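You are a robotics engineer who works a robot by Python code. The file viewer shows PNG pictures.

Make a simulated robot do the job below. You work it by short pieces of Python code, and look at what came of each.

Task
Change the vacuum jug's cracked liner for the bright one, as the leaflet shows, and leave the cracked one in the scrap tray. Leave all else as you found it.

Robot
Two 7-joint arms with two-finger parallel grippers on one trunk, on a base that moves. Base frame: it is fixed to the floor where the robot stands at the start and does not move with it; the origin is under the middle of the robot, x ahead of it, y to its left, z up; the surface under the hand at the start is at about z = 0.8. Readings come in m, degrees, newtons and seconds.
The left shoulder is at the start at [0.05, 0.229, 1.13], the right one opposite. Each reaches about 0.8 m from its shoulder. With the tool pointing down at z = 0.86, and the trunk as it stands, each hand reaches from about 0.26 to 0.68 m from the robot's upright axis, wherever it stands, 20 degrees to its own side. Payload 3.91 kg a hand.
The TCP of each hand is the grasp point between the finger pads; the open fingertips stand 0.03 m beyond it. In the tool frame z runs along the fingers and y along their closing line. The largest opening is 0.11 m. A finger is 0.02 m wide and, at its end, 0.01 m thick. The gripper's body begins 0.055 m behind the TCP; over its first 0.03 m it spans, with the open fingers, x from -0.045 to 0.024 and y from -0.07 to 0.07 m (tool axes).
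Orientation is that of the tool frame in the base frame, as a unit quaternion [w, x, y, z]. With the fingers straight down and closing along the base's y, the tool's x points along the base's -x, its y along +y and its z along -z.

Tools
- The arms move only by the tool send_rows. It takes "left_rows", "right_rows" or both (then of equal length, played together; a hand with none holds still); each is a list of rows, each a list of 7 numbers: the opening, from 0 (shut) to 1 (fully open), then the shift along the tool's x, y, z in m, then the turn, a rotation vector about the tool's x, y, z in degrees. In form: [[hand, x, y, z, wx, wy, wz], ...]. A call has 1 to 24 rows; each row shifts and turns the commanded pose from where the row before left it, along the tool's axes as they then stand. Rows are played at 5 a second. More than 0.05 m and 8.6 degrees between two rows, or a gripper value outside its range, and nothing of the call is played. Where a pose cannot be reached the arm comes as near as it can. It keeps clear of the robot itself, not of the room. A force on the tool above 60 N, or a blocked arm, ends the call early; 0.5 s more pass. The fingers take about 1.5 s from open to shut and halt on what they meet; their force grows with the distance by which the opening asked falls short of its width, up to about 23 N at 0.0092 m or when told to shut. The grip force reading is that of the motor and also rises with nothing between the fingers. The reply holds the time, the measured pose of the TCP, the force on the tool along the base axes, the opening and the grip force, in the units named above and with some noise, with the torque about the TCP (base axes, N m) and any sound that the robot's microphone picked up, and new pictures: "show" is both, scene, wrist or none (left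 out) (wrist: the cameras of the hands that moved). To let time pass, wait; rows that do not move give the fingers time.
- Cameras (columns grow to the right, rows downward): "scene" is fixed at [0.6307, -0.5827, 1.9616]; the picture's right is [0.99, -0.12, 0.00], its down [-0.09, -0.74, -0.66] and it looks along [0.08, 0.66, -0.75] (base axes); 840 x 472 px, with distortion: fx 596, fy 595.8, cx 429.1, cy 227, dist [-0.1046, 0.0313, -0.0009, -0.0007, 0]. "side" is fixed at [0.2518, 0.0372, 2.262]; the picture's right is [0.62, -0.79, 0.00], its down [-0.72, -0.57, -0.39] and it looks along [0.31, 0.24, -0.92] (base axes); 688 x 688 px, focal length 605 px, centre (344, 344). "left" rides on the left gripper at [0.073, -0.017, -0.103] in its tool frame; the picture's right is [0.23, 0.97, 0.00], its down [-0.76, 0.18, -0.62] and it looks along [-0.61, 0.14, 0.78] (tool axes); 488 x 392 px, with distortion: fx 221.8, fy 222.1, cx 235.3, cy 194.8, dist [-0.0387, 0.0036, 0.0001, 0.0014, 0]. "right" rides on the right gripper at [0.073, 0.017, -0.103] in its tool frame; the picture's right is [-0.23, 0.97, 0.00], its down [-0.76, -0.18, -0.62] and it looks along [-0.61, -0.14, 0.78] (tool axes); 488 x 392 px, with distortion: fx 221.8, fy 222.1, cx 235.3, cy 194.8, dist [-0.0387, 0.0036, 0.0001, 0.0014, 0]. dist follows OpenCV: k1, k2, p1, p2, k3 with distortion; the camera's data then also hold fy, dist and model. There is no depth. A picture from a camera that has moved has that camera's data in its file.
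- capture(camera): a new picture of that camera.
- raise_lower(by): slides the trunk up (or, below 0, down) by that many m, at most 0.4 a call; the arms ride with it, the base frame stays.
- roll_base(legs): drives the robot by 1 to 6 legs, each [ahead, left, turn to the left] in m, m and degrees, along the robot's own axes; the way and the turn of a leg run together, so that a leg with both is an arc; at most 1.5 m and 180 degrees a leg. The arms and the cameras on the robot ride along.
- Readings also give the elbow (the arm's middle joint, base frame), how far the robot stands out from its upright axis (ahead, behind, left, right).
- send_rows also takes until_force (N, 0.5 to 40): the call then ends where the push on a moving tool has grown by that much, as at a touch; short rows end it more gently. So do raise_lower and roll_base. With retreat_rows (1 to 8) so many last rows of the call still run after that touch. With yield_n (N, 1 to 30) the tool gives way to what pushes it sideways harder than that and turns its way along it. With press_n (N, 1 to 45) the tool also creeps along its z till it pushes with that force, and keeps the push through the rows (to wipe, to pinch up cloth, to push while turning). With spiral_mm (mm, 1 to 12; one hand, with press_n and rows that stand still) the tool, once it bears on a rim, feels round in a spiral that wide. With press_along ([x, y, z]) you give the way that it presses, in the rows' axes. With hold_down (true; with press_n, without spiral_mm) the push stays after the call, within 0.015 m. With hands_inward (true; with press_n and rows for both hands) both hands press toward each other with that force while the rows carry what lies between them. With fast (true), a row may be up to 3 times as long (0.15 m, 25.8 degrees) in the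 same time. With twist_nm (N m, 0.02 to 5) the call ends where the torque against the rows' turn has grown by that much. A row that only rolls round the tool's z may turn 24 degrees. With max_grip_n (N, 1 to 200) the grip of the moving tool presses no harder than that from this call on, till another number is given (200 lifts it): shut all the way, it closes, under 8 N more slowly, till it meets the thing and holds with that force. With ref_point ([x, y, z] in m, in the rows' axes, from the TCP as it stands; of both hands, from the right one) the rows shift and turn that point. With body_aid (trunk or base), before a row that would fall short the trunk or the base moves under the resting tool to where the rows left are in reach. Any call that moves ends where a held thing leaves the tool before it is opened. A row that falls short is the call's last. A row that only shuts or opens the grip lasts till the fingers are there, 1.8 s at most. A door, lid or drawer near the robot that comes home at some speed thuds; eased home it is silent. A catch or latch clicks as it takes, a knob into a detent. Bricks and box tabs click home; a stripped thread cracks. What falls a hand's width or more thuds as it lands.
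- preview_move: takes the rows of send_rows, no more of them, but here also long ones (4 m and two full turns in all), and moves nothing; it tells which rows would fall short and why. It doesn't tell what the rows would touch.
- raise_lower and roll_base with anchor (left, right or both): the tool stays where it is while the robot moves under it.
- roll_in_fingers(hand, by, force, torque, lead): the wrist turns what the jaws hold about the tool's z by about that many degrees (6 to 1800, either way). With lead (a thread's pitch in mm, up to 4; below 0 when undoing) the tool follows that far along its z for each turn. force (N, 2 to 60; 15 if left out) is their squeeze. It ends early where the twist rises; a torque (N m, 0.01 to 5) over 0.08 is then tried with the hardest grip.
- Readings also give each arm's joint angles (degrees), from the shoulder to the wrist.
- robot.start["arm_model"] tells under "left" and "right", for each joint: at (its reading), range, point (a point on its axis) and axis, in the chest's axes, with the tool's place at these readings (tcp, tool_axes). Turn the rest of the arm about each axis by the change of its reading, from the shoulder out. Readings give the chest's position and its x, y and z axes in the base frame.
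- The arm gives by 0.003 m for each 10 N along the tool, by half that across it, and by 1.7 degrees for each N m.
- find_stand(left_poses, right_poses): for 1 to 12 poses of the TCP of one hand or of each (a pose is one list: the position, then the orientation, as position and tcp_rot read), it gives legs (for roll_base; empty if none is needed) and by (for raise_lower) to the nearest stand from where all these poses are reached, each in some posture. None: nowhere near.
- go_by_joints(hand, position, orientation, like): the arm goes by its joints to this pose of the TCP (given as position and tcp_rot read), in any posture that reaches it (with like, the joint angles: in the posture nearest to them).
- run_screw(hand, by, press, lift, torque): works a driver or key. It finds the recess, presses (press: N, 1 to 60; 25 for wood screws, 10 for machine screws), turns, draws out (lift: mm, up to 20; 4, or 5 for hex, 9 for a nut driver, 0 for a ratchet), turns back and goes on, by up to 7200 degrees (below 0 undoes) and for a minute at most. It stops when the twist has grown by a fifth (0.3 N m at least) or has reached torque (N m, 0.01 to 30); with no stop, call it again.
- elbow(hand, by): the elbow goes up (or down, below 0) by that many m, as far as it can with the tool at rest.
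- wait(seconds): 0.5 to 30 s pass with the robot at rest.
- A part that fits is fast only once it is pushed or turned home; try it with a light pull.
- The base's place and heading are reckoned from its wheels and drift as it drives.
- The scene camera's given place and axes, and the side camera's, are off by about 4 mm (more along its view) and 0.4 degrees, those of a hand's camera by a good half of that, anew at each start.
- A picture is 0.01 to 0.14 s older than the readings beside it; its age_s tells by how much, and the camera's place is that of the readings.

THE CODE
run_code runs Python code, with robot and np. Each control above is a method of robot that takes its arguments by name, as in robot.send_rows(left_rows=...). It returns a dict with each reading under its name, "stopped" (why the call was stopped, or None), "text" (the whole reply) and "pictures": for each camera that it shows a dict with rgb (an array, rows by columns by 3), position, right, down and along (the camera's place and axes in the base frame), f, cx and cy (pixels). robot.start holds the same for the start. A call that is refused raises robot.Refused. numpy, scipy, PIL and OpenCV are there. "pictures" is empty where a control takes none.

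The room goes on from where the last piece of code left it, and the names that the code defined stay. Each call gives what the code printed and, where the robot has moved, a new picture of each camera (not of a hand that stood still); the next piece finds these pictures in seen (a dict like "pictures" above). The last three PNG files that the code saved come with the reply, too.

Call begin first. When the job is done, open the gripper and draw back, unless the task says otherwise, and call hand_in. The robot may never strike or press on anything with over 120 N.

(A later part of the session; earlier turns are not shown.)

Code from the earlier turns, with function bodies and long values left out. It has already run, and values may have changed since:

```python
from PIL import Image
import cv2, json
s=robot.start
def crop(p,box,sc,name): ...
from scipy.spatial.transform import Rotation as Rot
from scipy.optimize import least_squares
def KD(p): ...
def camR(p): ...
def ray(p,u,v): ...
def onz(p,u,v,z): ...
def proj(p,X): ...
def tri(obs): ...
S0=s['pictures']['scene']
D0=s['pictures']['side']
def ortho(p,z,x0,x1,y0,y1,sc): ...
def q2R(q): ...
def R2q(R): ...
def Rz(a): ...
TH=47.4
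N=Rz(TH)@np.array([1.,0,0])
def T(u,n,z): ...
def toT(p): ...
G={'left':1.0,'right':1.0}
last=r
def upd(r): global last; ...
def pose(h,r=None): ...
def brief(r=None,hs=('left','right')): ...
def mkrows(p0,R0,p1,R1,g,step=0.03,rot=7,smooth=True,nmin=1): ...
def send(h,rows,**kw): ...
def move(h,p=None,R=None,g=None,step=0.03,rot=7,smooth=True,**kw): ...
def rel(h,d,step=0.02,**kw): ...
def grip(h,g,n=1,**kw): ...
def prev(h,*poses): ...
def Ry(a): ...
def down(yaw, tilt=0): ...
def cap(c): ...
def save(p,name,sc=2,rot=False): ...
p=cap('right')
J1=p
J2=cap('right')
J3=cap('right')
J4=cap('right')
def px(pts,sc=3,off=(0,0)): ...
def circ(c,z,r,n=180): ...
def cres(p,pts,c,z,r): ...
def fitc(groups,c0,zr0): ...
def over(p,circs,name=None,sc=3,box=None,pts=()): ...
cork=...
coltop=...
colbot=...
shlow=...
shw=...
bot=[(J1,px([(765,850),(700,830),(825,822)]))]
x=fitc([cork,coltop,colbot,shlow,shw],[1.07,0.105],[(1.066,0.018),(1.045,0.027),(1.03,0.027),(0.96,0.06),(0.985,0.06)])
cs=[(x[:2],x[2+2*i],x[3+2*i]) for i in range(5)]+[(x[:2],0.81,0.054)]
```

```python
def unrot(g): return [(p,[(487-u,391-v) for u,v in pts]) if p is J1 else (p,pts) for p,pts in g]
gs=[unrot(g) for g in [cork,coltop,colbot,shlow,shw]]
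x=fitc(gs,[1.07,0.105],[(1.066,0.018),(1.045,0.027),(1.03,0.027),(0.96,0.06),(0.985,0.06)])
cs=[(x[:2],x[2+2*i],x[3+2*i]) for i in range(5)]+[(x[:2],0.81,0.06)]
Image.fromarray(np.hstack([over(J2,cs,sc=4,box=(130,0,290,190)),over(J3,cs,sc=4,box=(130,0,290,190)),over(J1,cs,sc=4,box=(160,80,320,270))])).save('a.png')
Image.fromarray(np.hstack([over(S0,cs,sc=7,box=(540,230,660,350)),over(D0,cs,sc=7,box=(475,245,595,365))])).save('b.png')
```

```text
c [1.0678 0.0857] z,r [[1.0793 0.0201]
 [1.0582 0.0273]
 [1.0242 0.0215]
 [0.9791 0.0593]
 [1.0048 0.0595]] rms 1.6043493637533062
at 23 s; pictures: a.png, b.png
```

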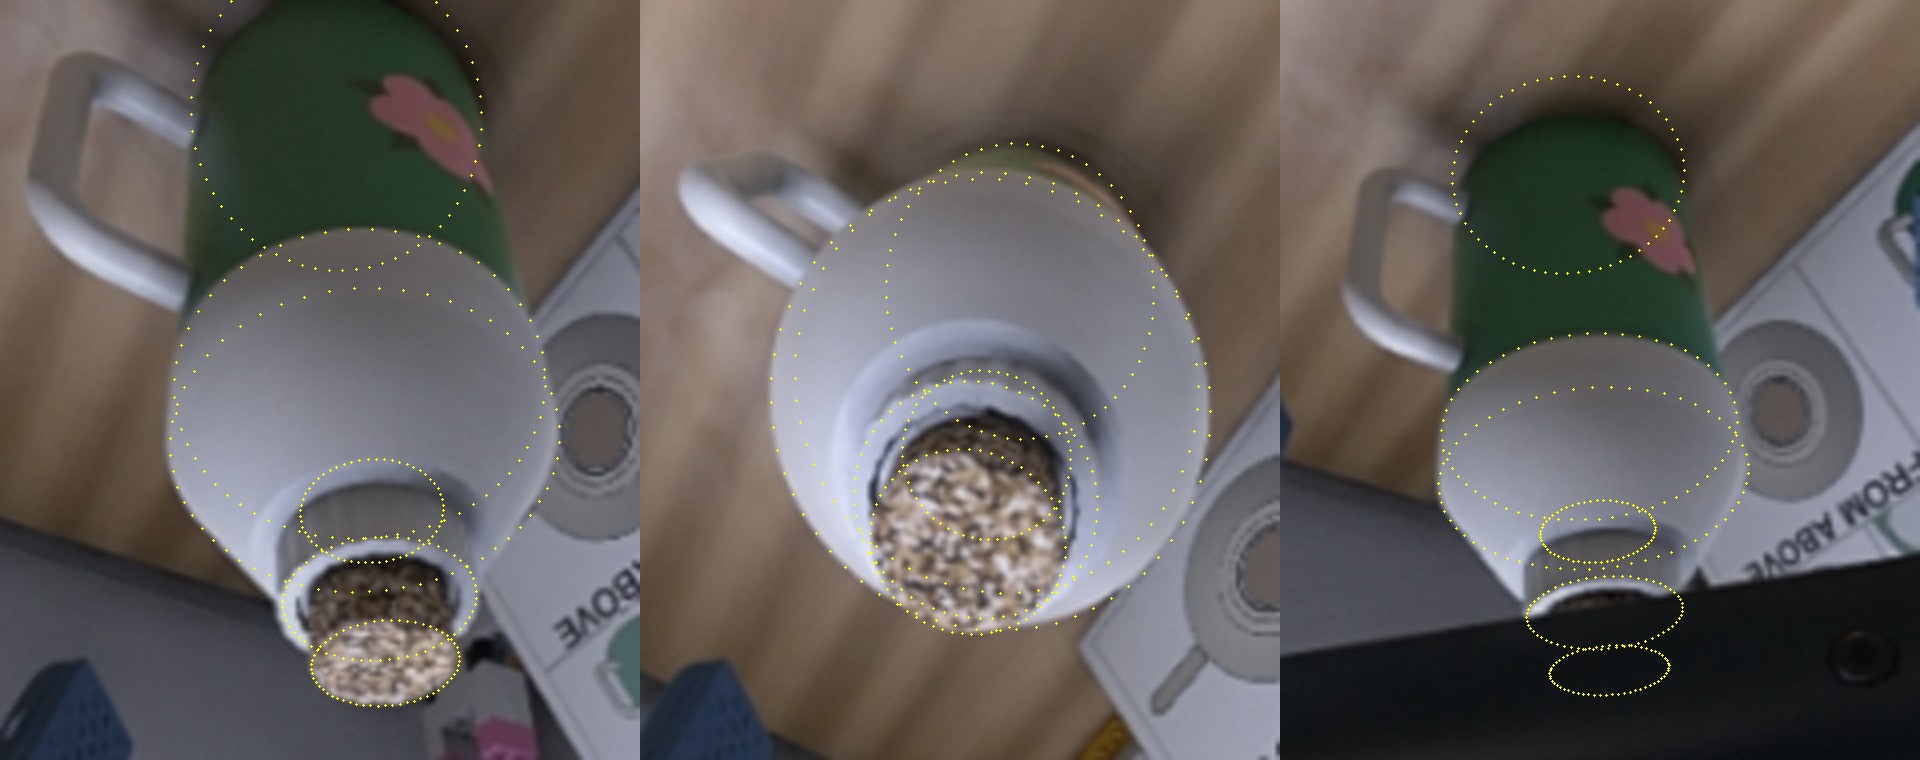

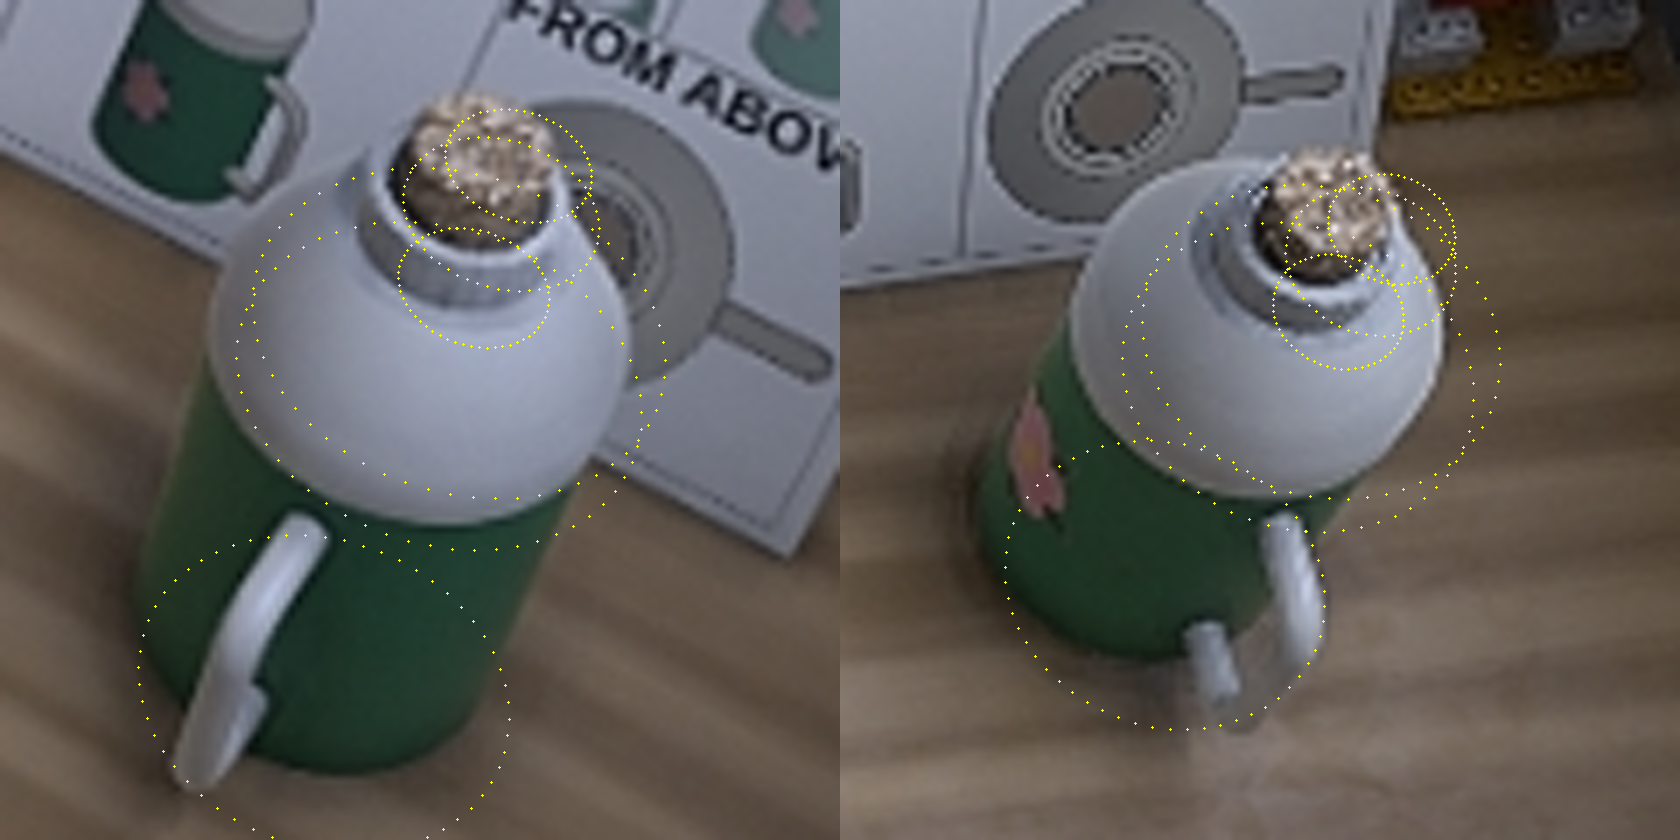

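```python
JC=np.array([1.0678,0.0857])
for rr in (0.055,0.057,0.059):
    s_=least_squares(lambda z:cres(J1,unrot(bot)[0][1],JC,z[0],rr),[0.83]);print(rr,s_.x,s_.fun)
move('right',np.r_[JC,1.17]-N*0.06,down(-10))
r=upd(robot.roll_base(legs=[[0.06,0,0]]));print(r['robot x, y, heading'],r['stopped'],r['stands out'])
move('right',np.r_[JC,1.14],down(10));brief(hs=['right'])
K1=cap('right')
move('right',np.r_[JC,1.14],down(-70));brief(hs=['right'])
K2=cap('right')
cs=[(JC,1.0793,0.0201),(JC,1.0582,0.028),(JC,1.0048,0.0595)]
Image.fromarray(np.hstack([over(K1,cs,sc=5,box=(140,10,300,190)),over(K2,cs,sc=5,box=(140,10,300,190))])).save('a.png')
```

```text
0.055 [0.8339] [-0.0882 -1.1992  1.1173]
0.057 [0.838] [-0.3412 -0.9164  1.2351]
0.059 [0.8421] [-0.5807 -0.6653  1.3313]
[0.3354, 0.0951, 45.7] None [0.572, 0.295, 0.59, 0.587]
right p [1.0653 0.0871 1.1401] T [0.7252 0.7852 1.1401] z [ 0.002  0.002 -1.   ] yawx 9.9 F [-0.3, -0.3, -0.4] M [-0.02, 0.04, 0.0] op 0.1099 gf 0.0 J [101.7, 63.0, -95.6, 60.3, -87.8, 96.6, -146.9]
  > right joints allow a turn about the tool's z of: [320.0, -20.0]
right p [1.0696 0.0832 1.1415] T [0.731  0.7852 1.1415] z [-0.004 -0.002 -1.   ] yawx -69.8 F [0.9, 0.2, -0.6] M [0.0, -0.01, -0.01] op 0.1099 gf 0.0 J [100.8, 62.3, -94.8, 58.5, -88.2, 96.9, -68.3]
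  > right joints allow a turn about the tool's z of: [240.0, -100.0]
at 30 s; pictures: scene, right, left, side, a.png
```

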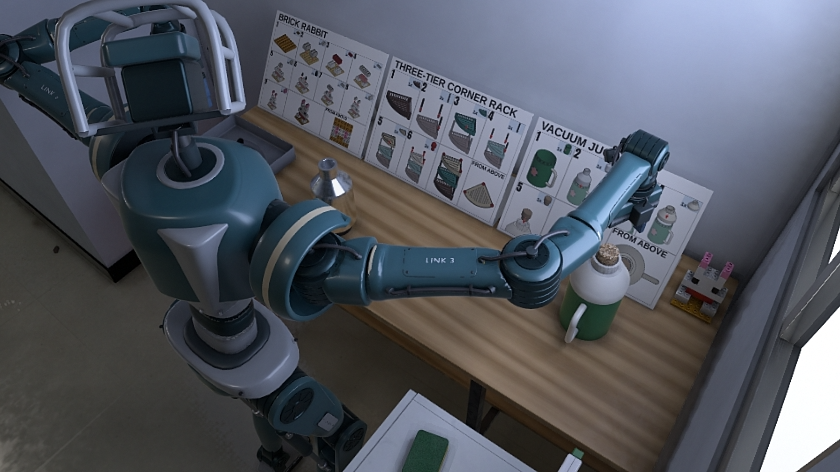

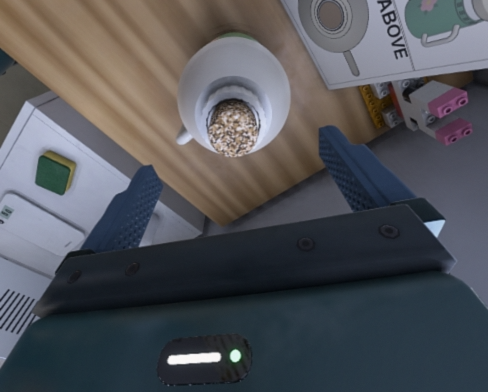

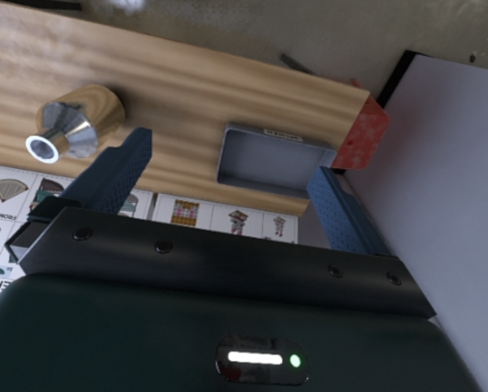

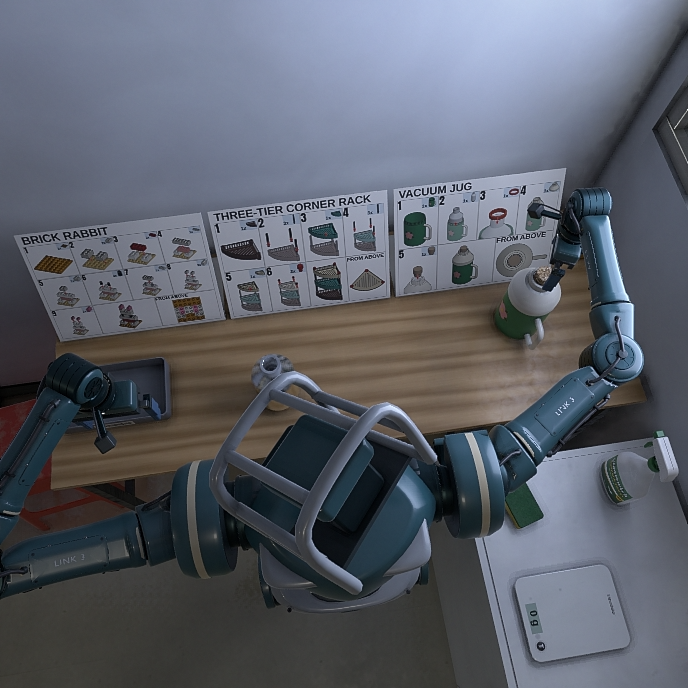

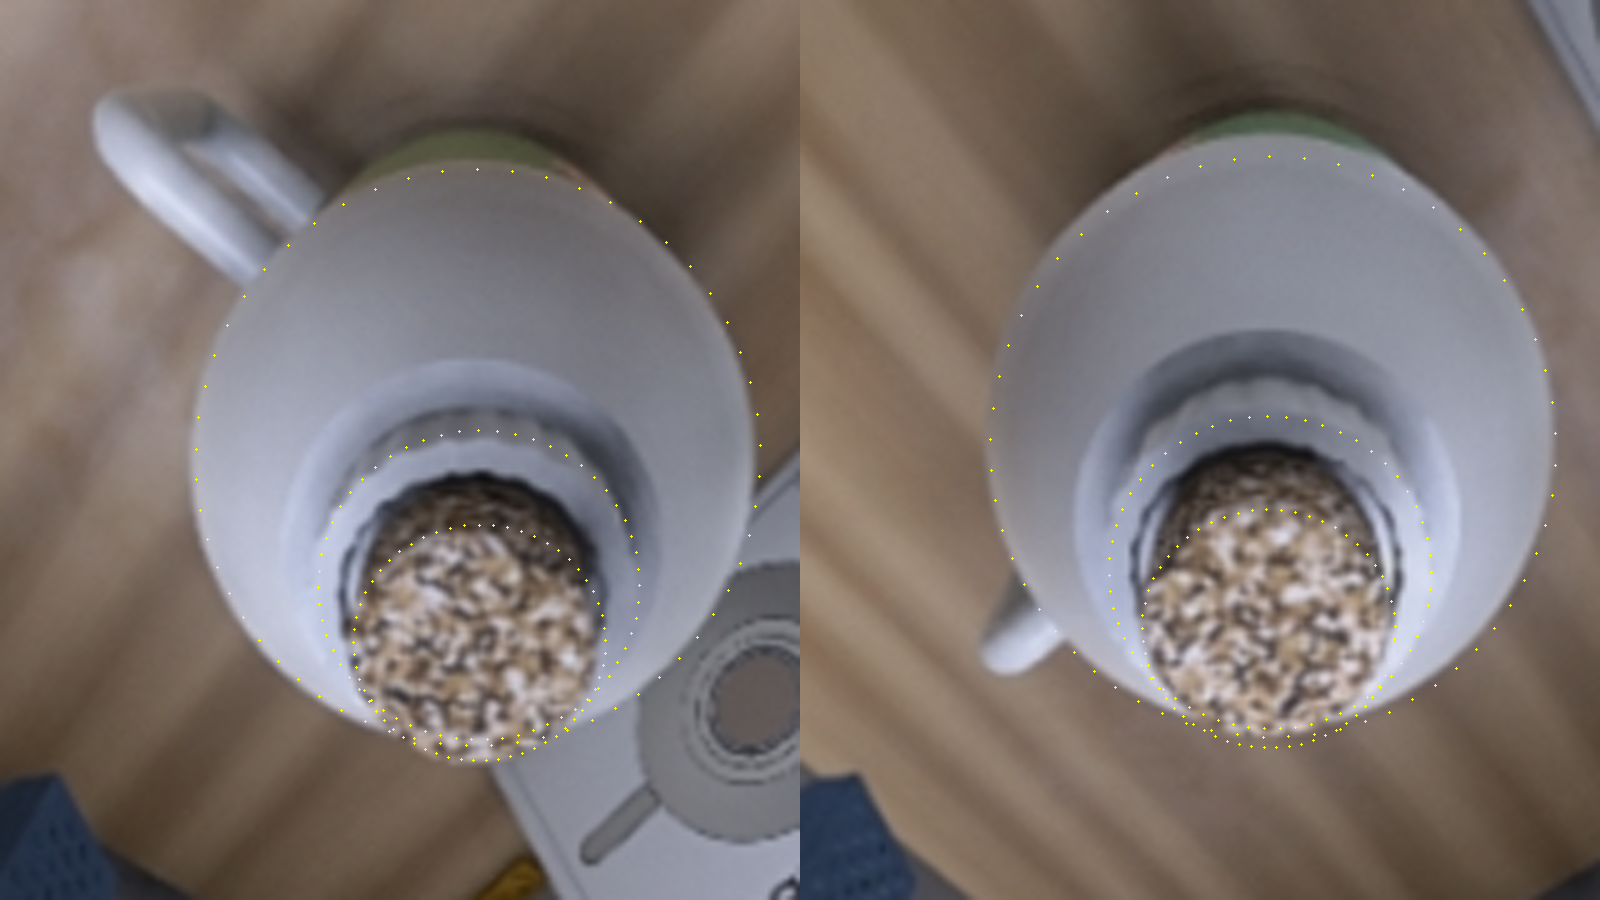

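```python
for p,pts in unrot(colbot)[:2]:
    s_=least_squares(lambda z:cres(p,pts,JC,z[0],0.028),[1.04]);print(s_.x,s_.fun)
for i in range(5):
    upd(robot.wait(seconds=0.5));print(last['right_position'],last['right_tcp_rot'],last['right_ft_force'],last['chest position'])
WJ=T(0.30,0.70,0)[:2]
prev('right',(np.r_[JC,1.07],down(-60)),(np.r_[JC,1.11],down(-60)),(T(0.5,0.72,1.11),down(-15)),(np.r_[WJ,1.11],down(15)),(np.r_[WJ,1.07],down(15)))
prev('left',(np.r_[WJ,1.25],down(TH)),(np.r_[WJ,1.07],down(TH)),(np.r_[WJ,1.28],down(TH-60)))
```

```text
[1.0397] [ 0.7495 -0.12   -0.9   ]
[1.0425] [-0.1905  0.6025 -0.3617]
[1.0696, 0.0833, 1.1415] [-0.001, 0.572, 0.821, -0.002] [0.4, 0.0, -1.2] [0.335, 0.0974, 1.2674]
[1.0696, 0.0833, 1.1415] [-0.001, 0.572, 0.821, -0.002] [-1.2, 0.4, -0.1] [0.335, 0.0974, 1.2674]
[1.0697, 0.0832, 1.1415] [-0.001, 0.572, 0.821, -0.002] [0.0, -1.0, 0.7] [0.335, 0.0974, 1.2674]
[1.0697, 0.0832, 1.1415] [-0.001, 0.572, 0.821, -0.002] [0.6, 0.5, -0.5] [0.335, 0.0974, 1.2674]
[1.0697, 0.0832, 1.1415] [-0.001, 0.572, 0.821, -0.002] [-0.6, -0.3, 0.0] [0.335, 0.0974, 1.2674]
every row is in reach
left hand would fall short: row 1, 2, 3 (row 1: joint 2 at its end (1 is at the shoulder); short by 0.206 m and 1.0 degrees; another posture of the arm reaches the last pose; with body_aid the robot looks for a place from which the rows are in reach)
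at 33 s; pictures: scene, side
```

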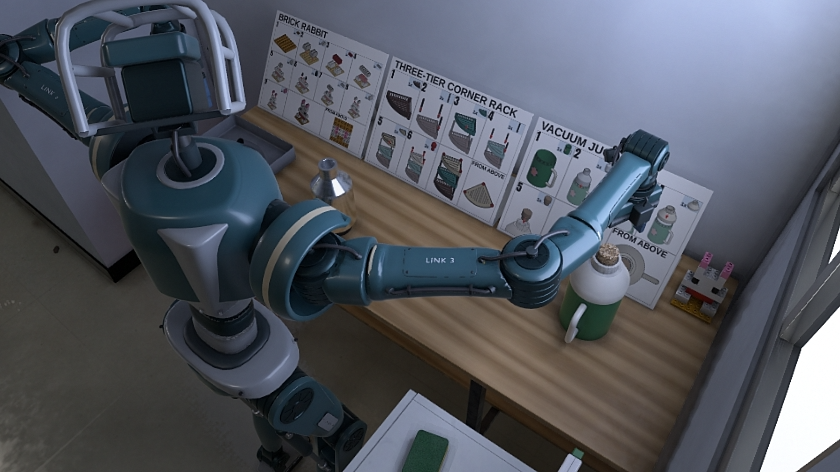

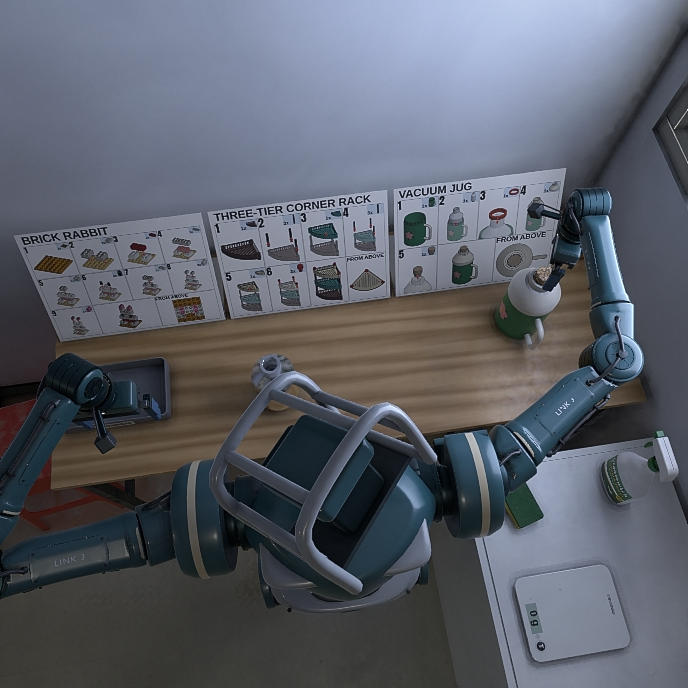

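```python
def goto(h,p=None,R=None,tol=0.0007,**kw):
    p0,R0=pose(h);p=p0 if p is None else np.array(p,float);R=R0 if R is None else R
    r=move(h,p,R,**kw)
    for i in range(3):
        if r['stopped'] or 'out of reach' in r['text']: break
        p0,R0=pose(h)
        if np.linalg.norm(p0-p)<tol and np.degrees(Rot.from_matrix(R0.T@R).magnitude())<0.35: break
        r=move(h,p,R)
    return r
def force(h,t=1.0):
    upd(robot.wait(seconds=t));return np.array(last[h+'_ft_force']),np.array(last[h+'_wrist_torque'])
goto('right',np.r_[JC,1.12],down(-55),g=0.75)
goto('right',np.r_[JC,1.073],down(-55),step=0.012);brief(hs=['right'])
print(force('right'))
A=cap('right')
grip('right',0.56);grip('right',0,2);brief(hs=['right'])
print(force('right'))
B=cap('right')
Image.fromarray(np.hstack([over(A,cs,sc=3,box=(100,40,380,260)),over(B,cs,sc=3,box=(100,40,380,260))])).save('a.png')
```

```text
right p [1.0669 0.0872 1.0739] T [0.7263 0.7863 1.0739] z [ 0.  0. -1.] yawx -54.7 F [0.1, -0.5, 0.0] M [-0.04, 0.01, 0.05] op 0.0827 gf 0.1 J [92.5, 63.6, -94.9, 61.2, -87.8, 88.1, -82.0]
  > right joints allow a turn about the tool's z of: [250.0, -90.0]
(array([-0.7,  0.1, -0.1]), array([-0.02, -0.02, -0.03]))
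right p [1.0671 0.0872 1.0738] T [0.7265 0.7865 1.0738] z [ 0.001  0.002 -1.   ] yawx -55.2 F [0.0, 0.8, -0.5] M [0.01, 0.0, 0.02] op 0.0556 gf 23.5 J [92.5, 63.6, -94.9, 61.2, -87.8, 88.1, -81.5]
  > right joints allow a turn about the tool's z of: [250.0, -90.0]
(array([-0.1,  0.5, -0.2]), array([ 0.  , -0.03, -0.02]))
at 43 s; pictures: scene, right, side, a.png
```

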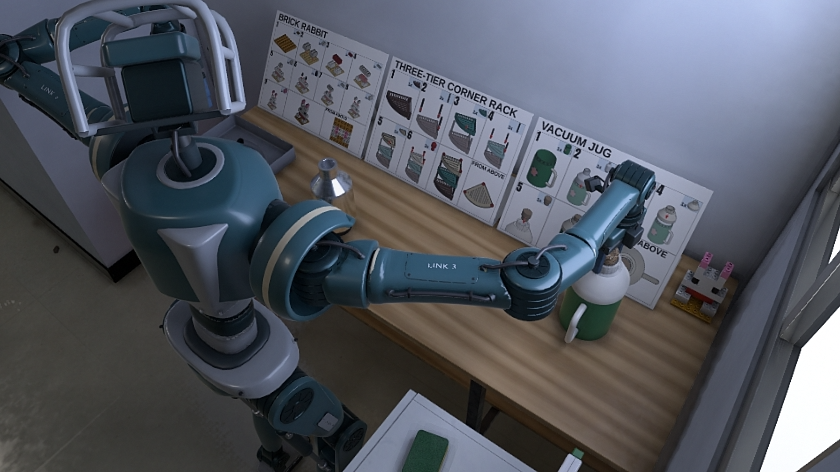

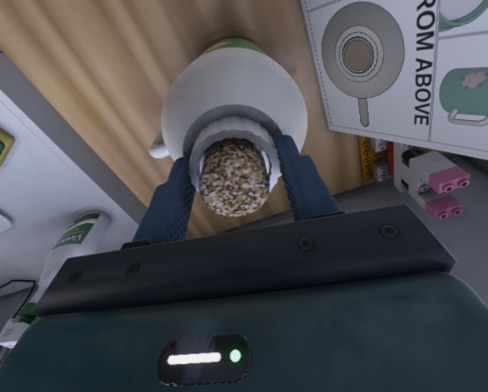

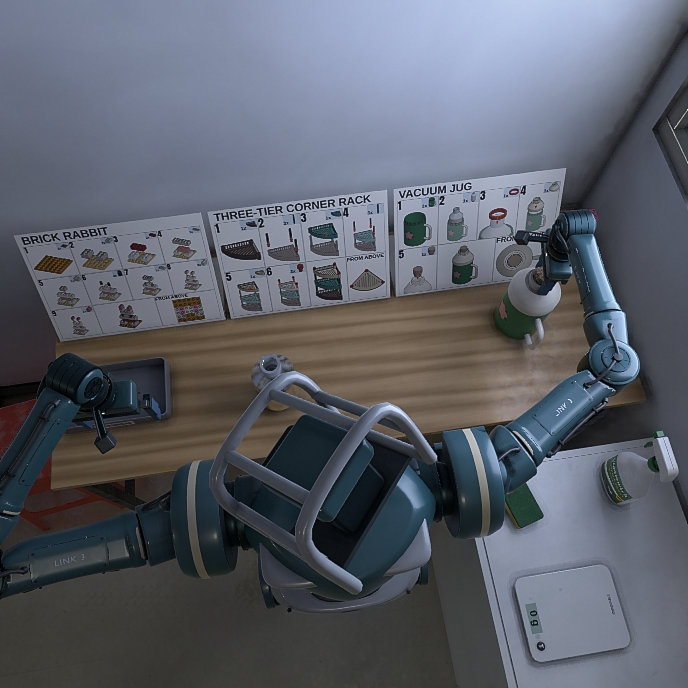

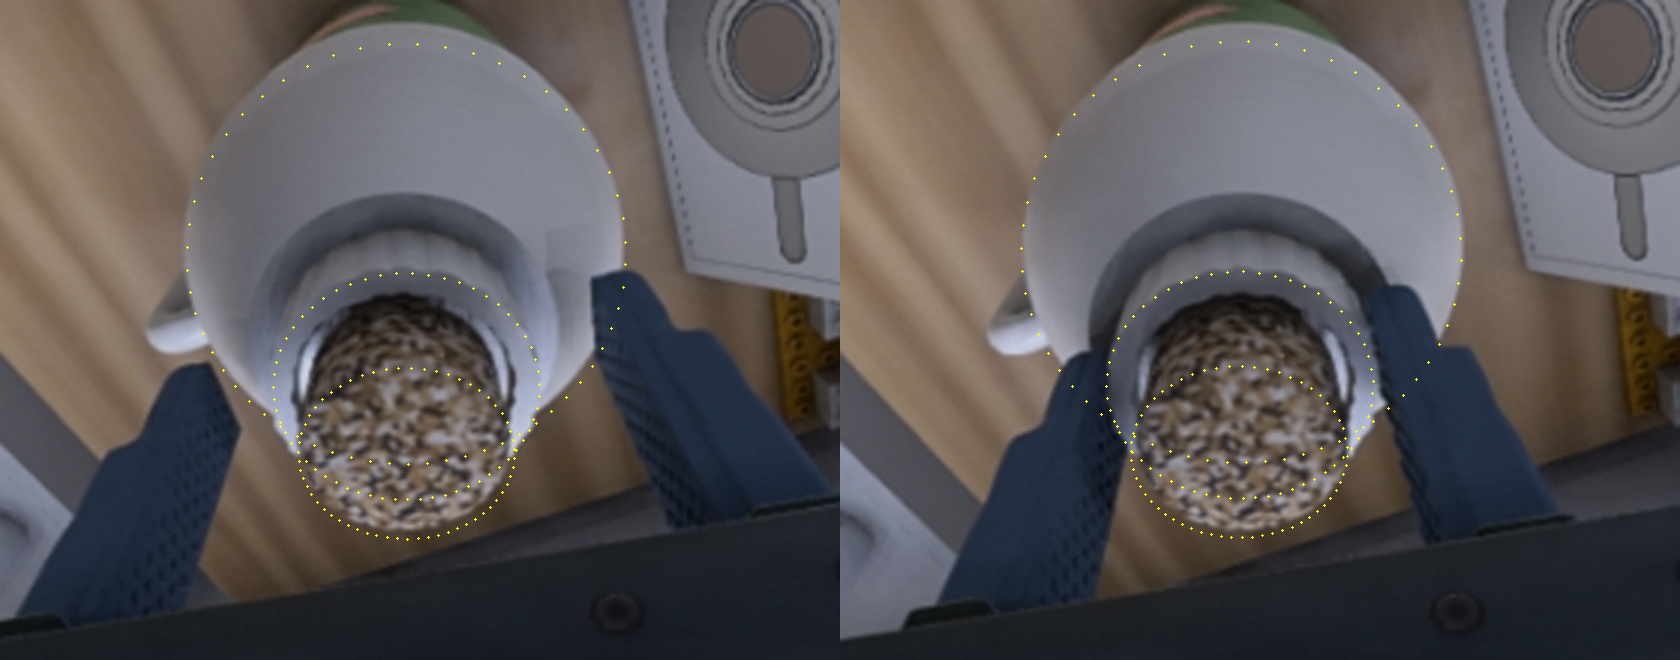

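```python
HOME=pose('right')
rel('right',[0,0,0.012],step=0.003);print(force('right',1.5));brief(hs=['right'])
C=cap('right');Image.fromarray(np.hstack([B['rgb'],C['rgb']])).resize((1952,784)).save('a.png')
```

```text
(array([ 0.3,  0.7, -6.5]), array([0.  , 0.01, 0.  ]))
right p [1.0664 0.0858 1.086 ] T [0.7269 0.785  1.086 ] z [ 0.001  0.002 -1.   ] yawx -55.2 F [0.3, 0.7, -6.5] M [0.0, 0.01, 0.0] op 0.0556 gf 22.5 J [93.8, 63.6, -94.4, 61.1, -88.1, 89.8, -81.6]
at 46 s; pictures: scene, right, side, a.png
```

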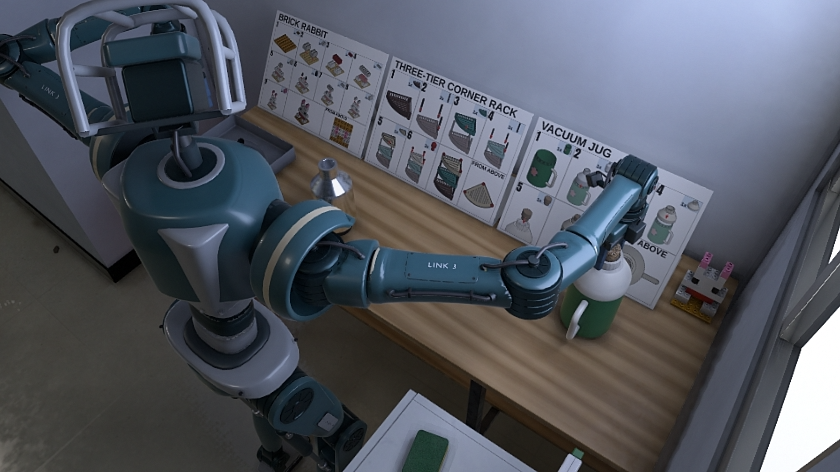

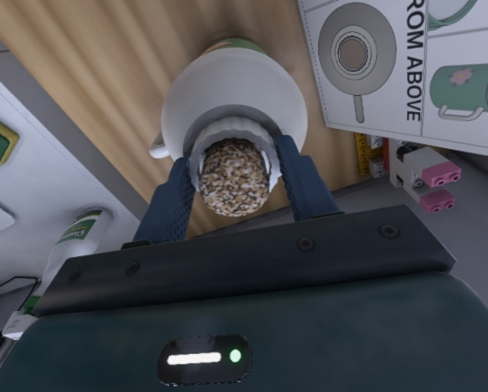

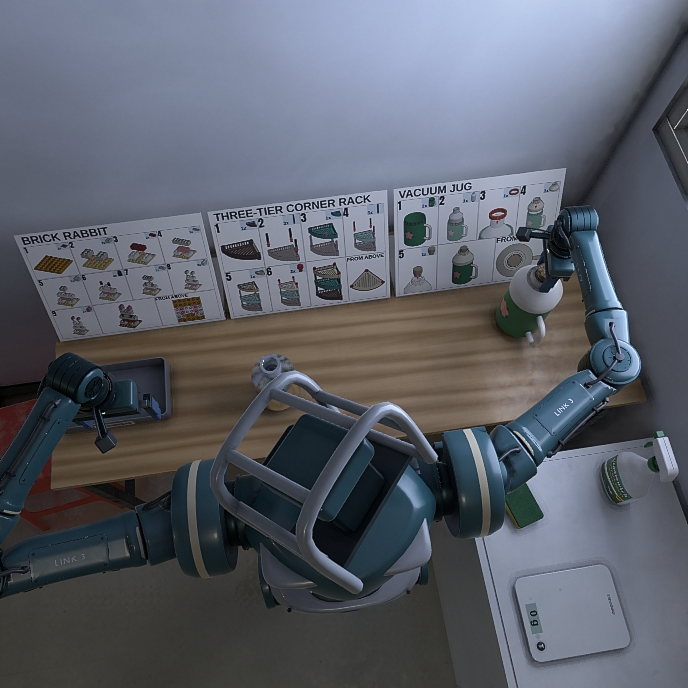

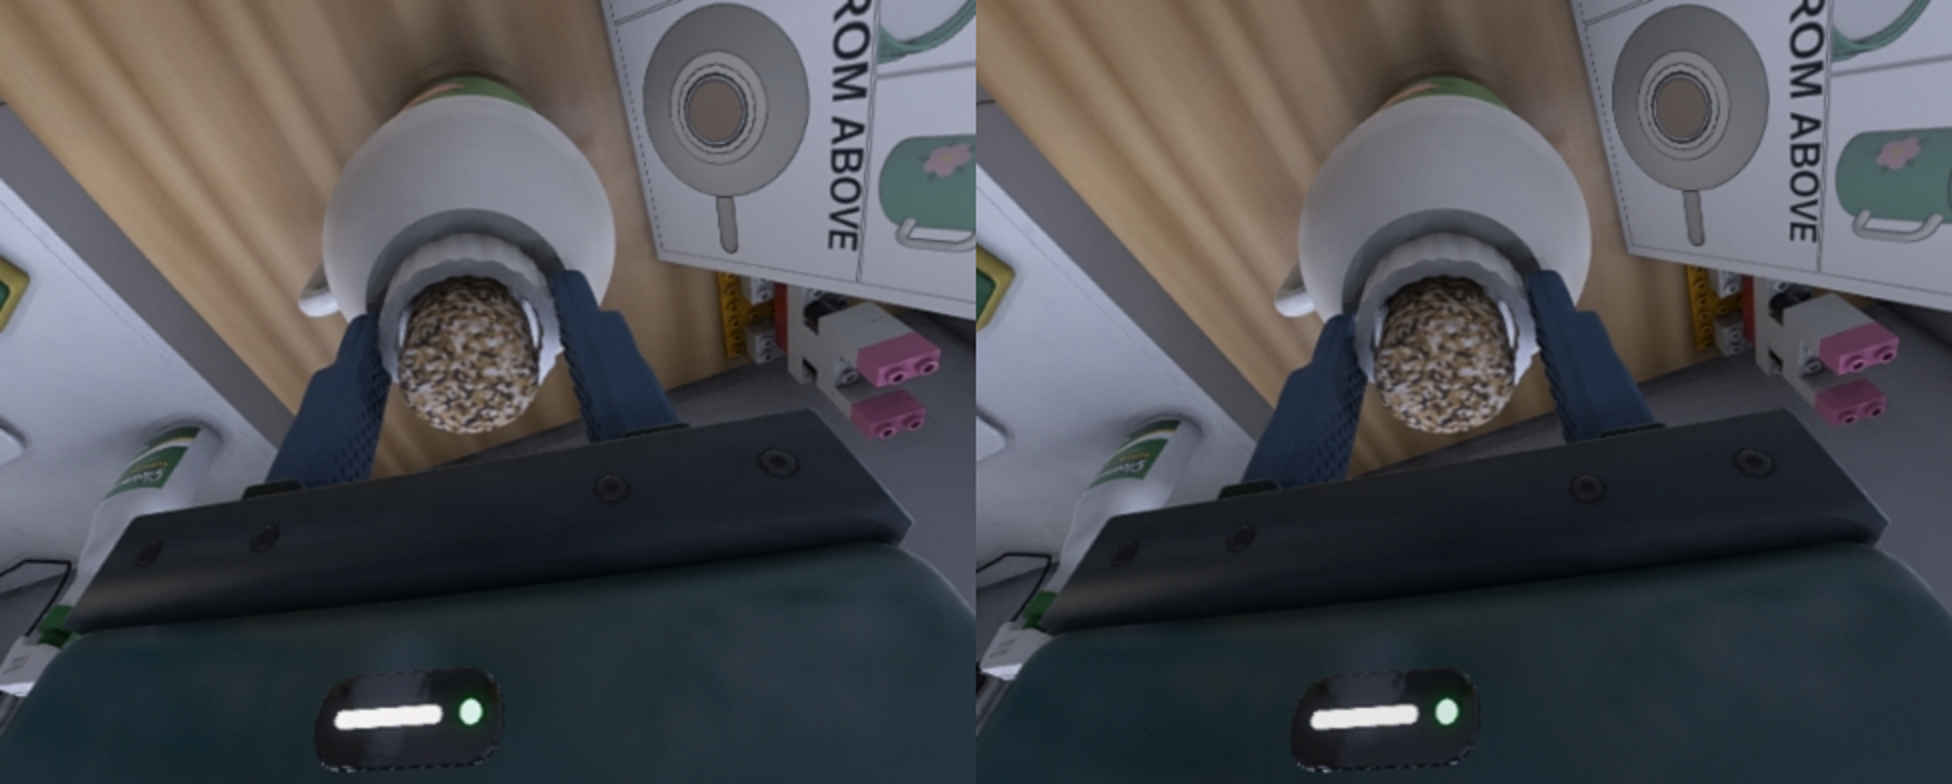

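```python
AM=s['arm_model']
def fk(h,q,r=None,full=False):
    r=r or last;m=AM[h];R=np.eye(3);t=np.zeros(3);pts=[]
    for i in range(7):
        a=np.array(m['axis'][i]);pt=np.array(m['point'][i]);pts.append(R@pt+t)
        Ri=Rot.from_rotvec(a/np.linalg.norm(a)*np.radians(q[i]-m['at'][i])).as_matrix()
        t=R@(pt-Ri@pt)+t;R=R@Ri
    C=np.array(r['chest axes']).T;c=np.array(r['chest position'])
    p=C@(R@np.array(m['tcp'])+t)+c;Rt=C@R@np.array(m['tool_axes']).T
    return (p,Rt,[C@x+c for x in pts]) if full else (p,Rt)
for h in G: print(fk(h,last[h+'_joint angles'])[0],pose(h)[0])
def ik(h,p,R,q0,w=1e-4):
    rg=np.array(AM[h]['range']);q0=np.clip(q0,rg[:,0]+1,rg[:,1]-1)
    def f(q):
        a,b=fk(h,q);return np.r_[(a-p),0.2*Rot.from_matrix(b.T@R).as_rotvec(),w*(q-q0)*0.1]
    s_=least_squares(f,q0,bounds=(rg[:,0],rg[:,1]),max_nfev=60)
    return s_.x,np.linalg.norm(s_.fun[:6])
QL=[100,60,70,90,85,100,100]
for uu,nn in [(0.30,0.70),(0.26,0.72)]:
    for z in (1.07,1.27):
        for q0 in ([100,60,70,90,85,100,60],[100,60,70,90,-85,-100,-60],[100,60,-70,90,85,-100,0],[-30,60,70,90,85,-100,0]):
            q,e=ik('left',T(uu,nn,z),down(TH),np.array(q0,float));print(uu,nn,z,q.round(),round(e,4),toT(fk('left',q,full=True)[2][3]))
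```

```text
[0.2513 0.5299 1.2301] [0.2505 0.5304 1.2304]
[1.0679 0.0857 1.0852] [1.0664 0.0858 1.086 ]
0.3 0.7 1.07 [ 85. -23. 147.   2.  55. 102. 172.] 0.2063 [0.0742 0.6371 1.224 ]
0.3 0.7 1.07 [  87.  -23.  147.    2. -124. -106.   26.] 0.171 [0.0742 0.6382 1.2319]
0.3 0.7 1.07 [ 82.  -4. -82.  81.  81. -97.  86.] 0.0 [0.0042 0.6576 1.2272]
0.3 0.7 1.07 [  64.  -10.  -61.   81.   57. -115.   78.] 0.0 [0.0325 0.6277 1.1432]
0.3 0.7 1.27 [114. -23. 147.   7.  59. 115. 172.] 0.2075 [0.0738 0.6215 1.369 ]
0.3 0.7 1.27 [ 113.  -23.  147.    2. -114. -115.   34.] 0.1531 [0.0739 0.6237 1.363 ]
0.3 0.7 1.27 [ 109.   -7.  -76.   69.  104. -107.   82.] 0.0 [0.02   0.6394 1.3689]
0.3 0.7 1.27 [-63. 147.  90. 112. 115. -67.  82.] 0.1496 [-0.19    0.5992  1.3895]
0.26 0.72 1.07 [ 89. -23. 147.   9.  52. 102. 172.] 0.1856 [0.0743 0.6395 1.2466]
0.26 0.72 1.07 [  87.  -23.  147.    2. -130. -107.   26.] 0.1461 [0.0742 0.6387 1.2368]
0.26 0.72 1.07 [ 82.   3. -82.  85.  81. -97.  82.] 0.0 [-0.033   0.6613  1.2267]
0.26 0.72 1.07 [-66. 147.  65. 118. 101. -49.  81.] 0.1356 [-0.1913  0.6078  1.3687]
0.26 0.72 1.27 [119. -23. 147.  18.  56. 115. 172.] 0.1801 [0.0735 0.612  1.3913]
0.26 0.72 1.27 [ 113.  -23.  147.    2. -120. -115.   32.] 0.1282 [0.0739 0.6239 1.3626]
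0.26 0.72 1.27 [ 108.   -0.  -77.   73.  104. -107.   79.] 0.0 [-0.016   0.6462  1.3663]
0.26 0.72 1.27 [-63. 147.  90. 108. 114. -73.  79.] 0.1242 [-0.1899  0.5999  1.3881]
at 46 s; pictures: none, as the robot has not moved
```

```python
WJ=T(0.28,0.71,0)[:2]
rel('right',[0,0,0.018],step=0.006)
move('right',T(0.52,0.73,1.104),down(-20),step=0.015,rot=4)
goto('right',np.r_[WJ,1.10],down(15),step=0.015,rot=4);brief(hs=['right'])
move('right',np.r_[WJ,1.082],step=0.005);print(force('right'))
rel('right',[0,0,-0.014],step=0.001,smooth=False,until_force=4.5);brief(hs=['right']);print(force('right'))
```

```text
right p [0.686  0.3312 1.1024] T [0.2808 0.7081 1.1024] z [ 0.006 -0.001 -1.   ] yawx 14.7 F [-0.2, -0.6, -6.1] M [0.04, 0.0, -0.03] op 0.0556 gf 22.7 J [96.9, 31.2, -93.1, 107.8, -84.5, 88.9, -72.6]
  > right joints allow a turn about the tool's z of: [270.0, -100.0]
(array([ 0.3, -0.1, -6.8]), array([0.02, 0.03, 0.  ]))
STOP stopped in row 12 (right hand): the force on the tool changed by as much as was asked; the commanded pose now lies on the row's line, as far along as the tool got
right p [0.6871 0.3346 1.0719] T [0.2793 0.7114 1.0719] z [ 0.004  0.001 -1.   ] yawx 14.7 F [0.3, 0.8, -5.4] M [0.02, 0.04, 0.0] op 0.0556 gf 22.5 J [94.6, 30.9, -95.5, 107.6, -87.3, 86.0, -72.6]
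STOPPED stopped in row 12 (right hand): the force on the tool changed by as much as was asked; the commanded pose now lies on the row's line, as far along as the tool got
  > right joints allow a turn about the tool's z of: [240.0, -100.0]
  > stopped in row 12 (right hand): the force on the tool changed by as much as was asked; the commanded pose now lies on the row's line, as far along as the tool got
(array([-0.6, -0.5, -5.4]), array([ 0.03,  0.04, -0.01]))
at 64 s; pictures: scene, right, side
```

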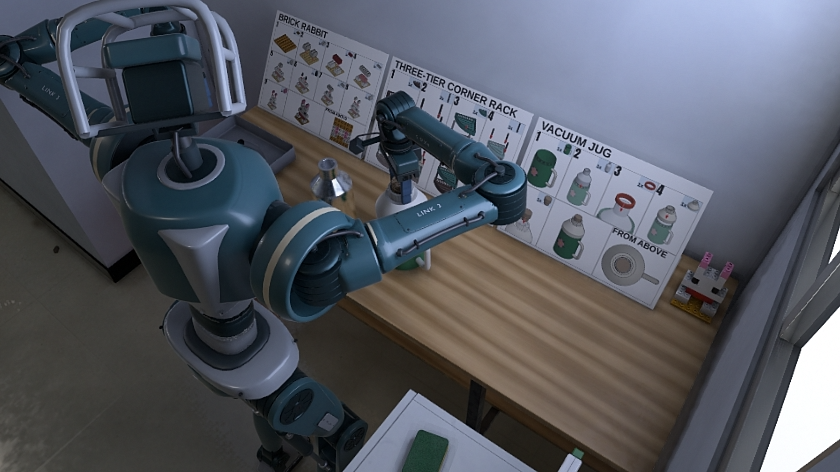

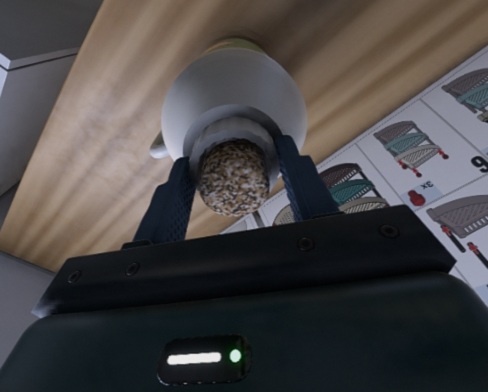

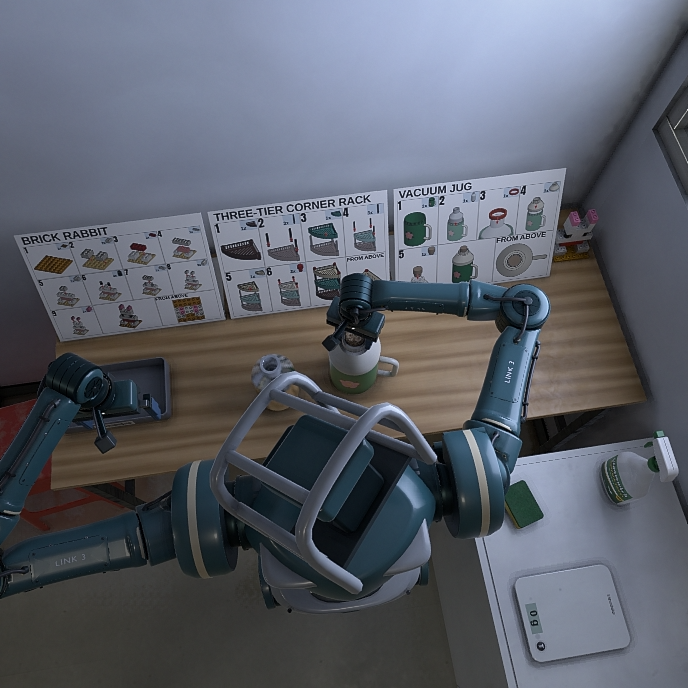

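```python
def settle(h,target,dz=0.0005,n=10):
    for i in range(n):
        f=force(h,0.6)[0]
        if f[2]>target: break
        rel(h,[0,0,-dz])
    print('settled',i,f,pose(h)[0])
settle('right',-1.0)
grip('right',0.56);grip('right',0.75)
rel('right',[0,0,0.07],step=0.015)
K1=cap('right')
move('right',T(0.36,0.62,1.12),down(TH+35,15));brief(hs=['right'])
K2=cap('right')
move('right',T(0.37,0.55,1.03),down(TH+15,35),g=1);brief(hs=['right'])
K3=cap('right')
cs=[(WJ,1.0793,0.0201),(WJ,1.0582,0.028),(WJ,1.0048,0.0595),(WJ,0.838,0.057)]
over(K1,cs,'a.png');over(K2,cs,'b.png');over(K3,cs,'c.png')
```

```text
settled 4 [0.6 0.3 0.5] [0.6864 0.3351 1.0739]
right p [0.6864 0.2116 1.1189] T [0.362  0.6204 1.1189] z [ 0.037  0.259 -0.965] yawx 82.6 F [0.6, 0.8, -0.9] M [-0.02, 0.03, 0.03] op 0.0826 gf 0.1 J [96.5, 61.3, -87.2, 140.7, -91.8, 82.0, -136.8]
  > right joints allow a turn about the tool's z of: [300.0, -30.0]
right p [0.6819 0.2061 1.108 ] T [0.3624 0.6133 1.108 ] z [ 0.052  0.292 -0.955] yawx 80.2 F [0.1, 1.4, 0.8] M [0.03, 0.0, 0.0] op 0.1097 gf 0.1 J [94.8, 63.2, -88.1, 143.9, -96.3, 80.1, -132.8]
  > right hand out of reach, approached as far as the arm can: row 2 (row 2: joint 4 at its end (1 is at the shoulder); short by 0.011 m and 3.0 degrees)
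  > right joints allow a turn about the tool's z of: [300.0, -40.0]
at 76 s; pictures: scene, right, side, a.png, b.png, c.png
```

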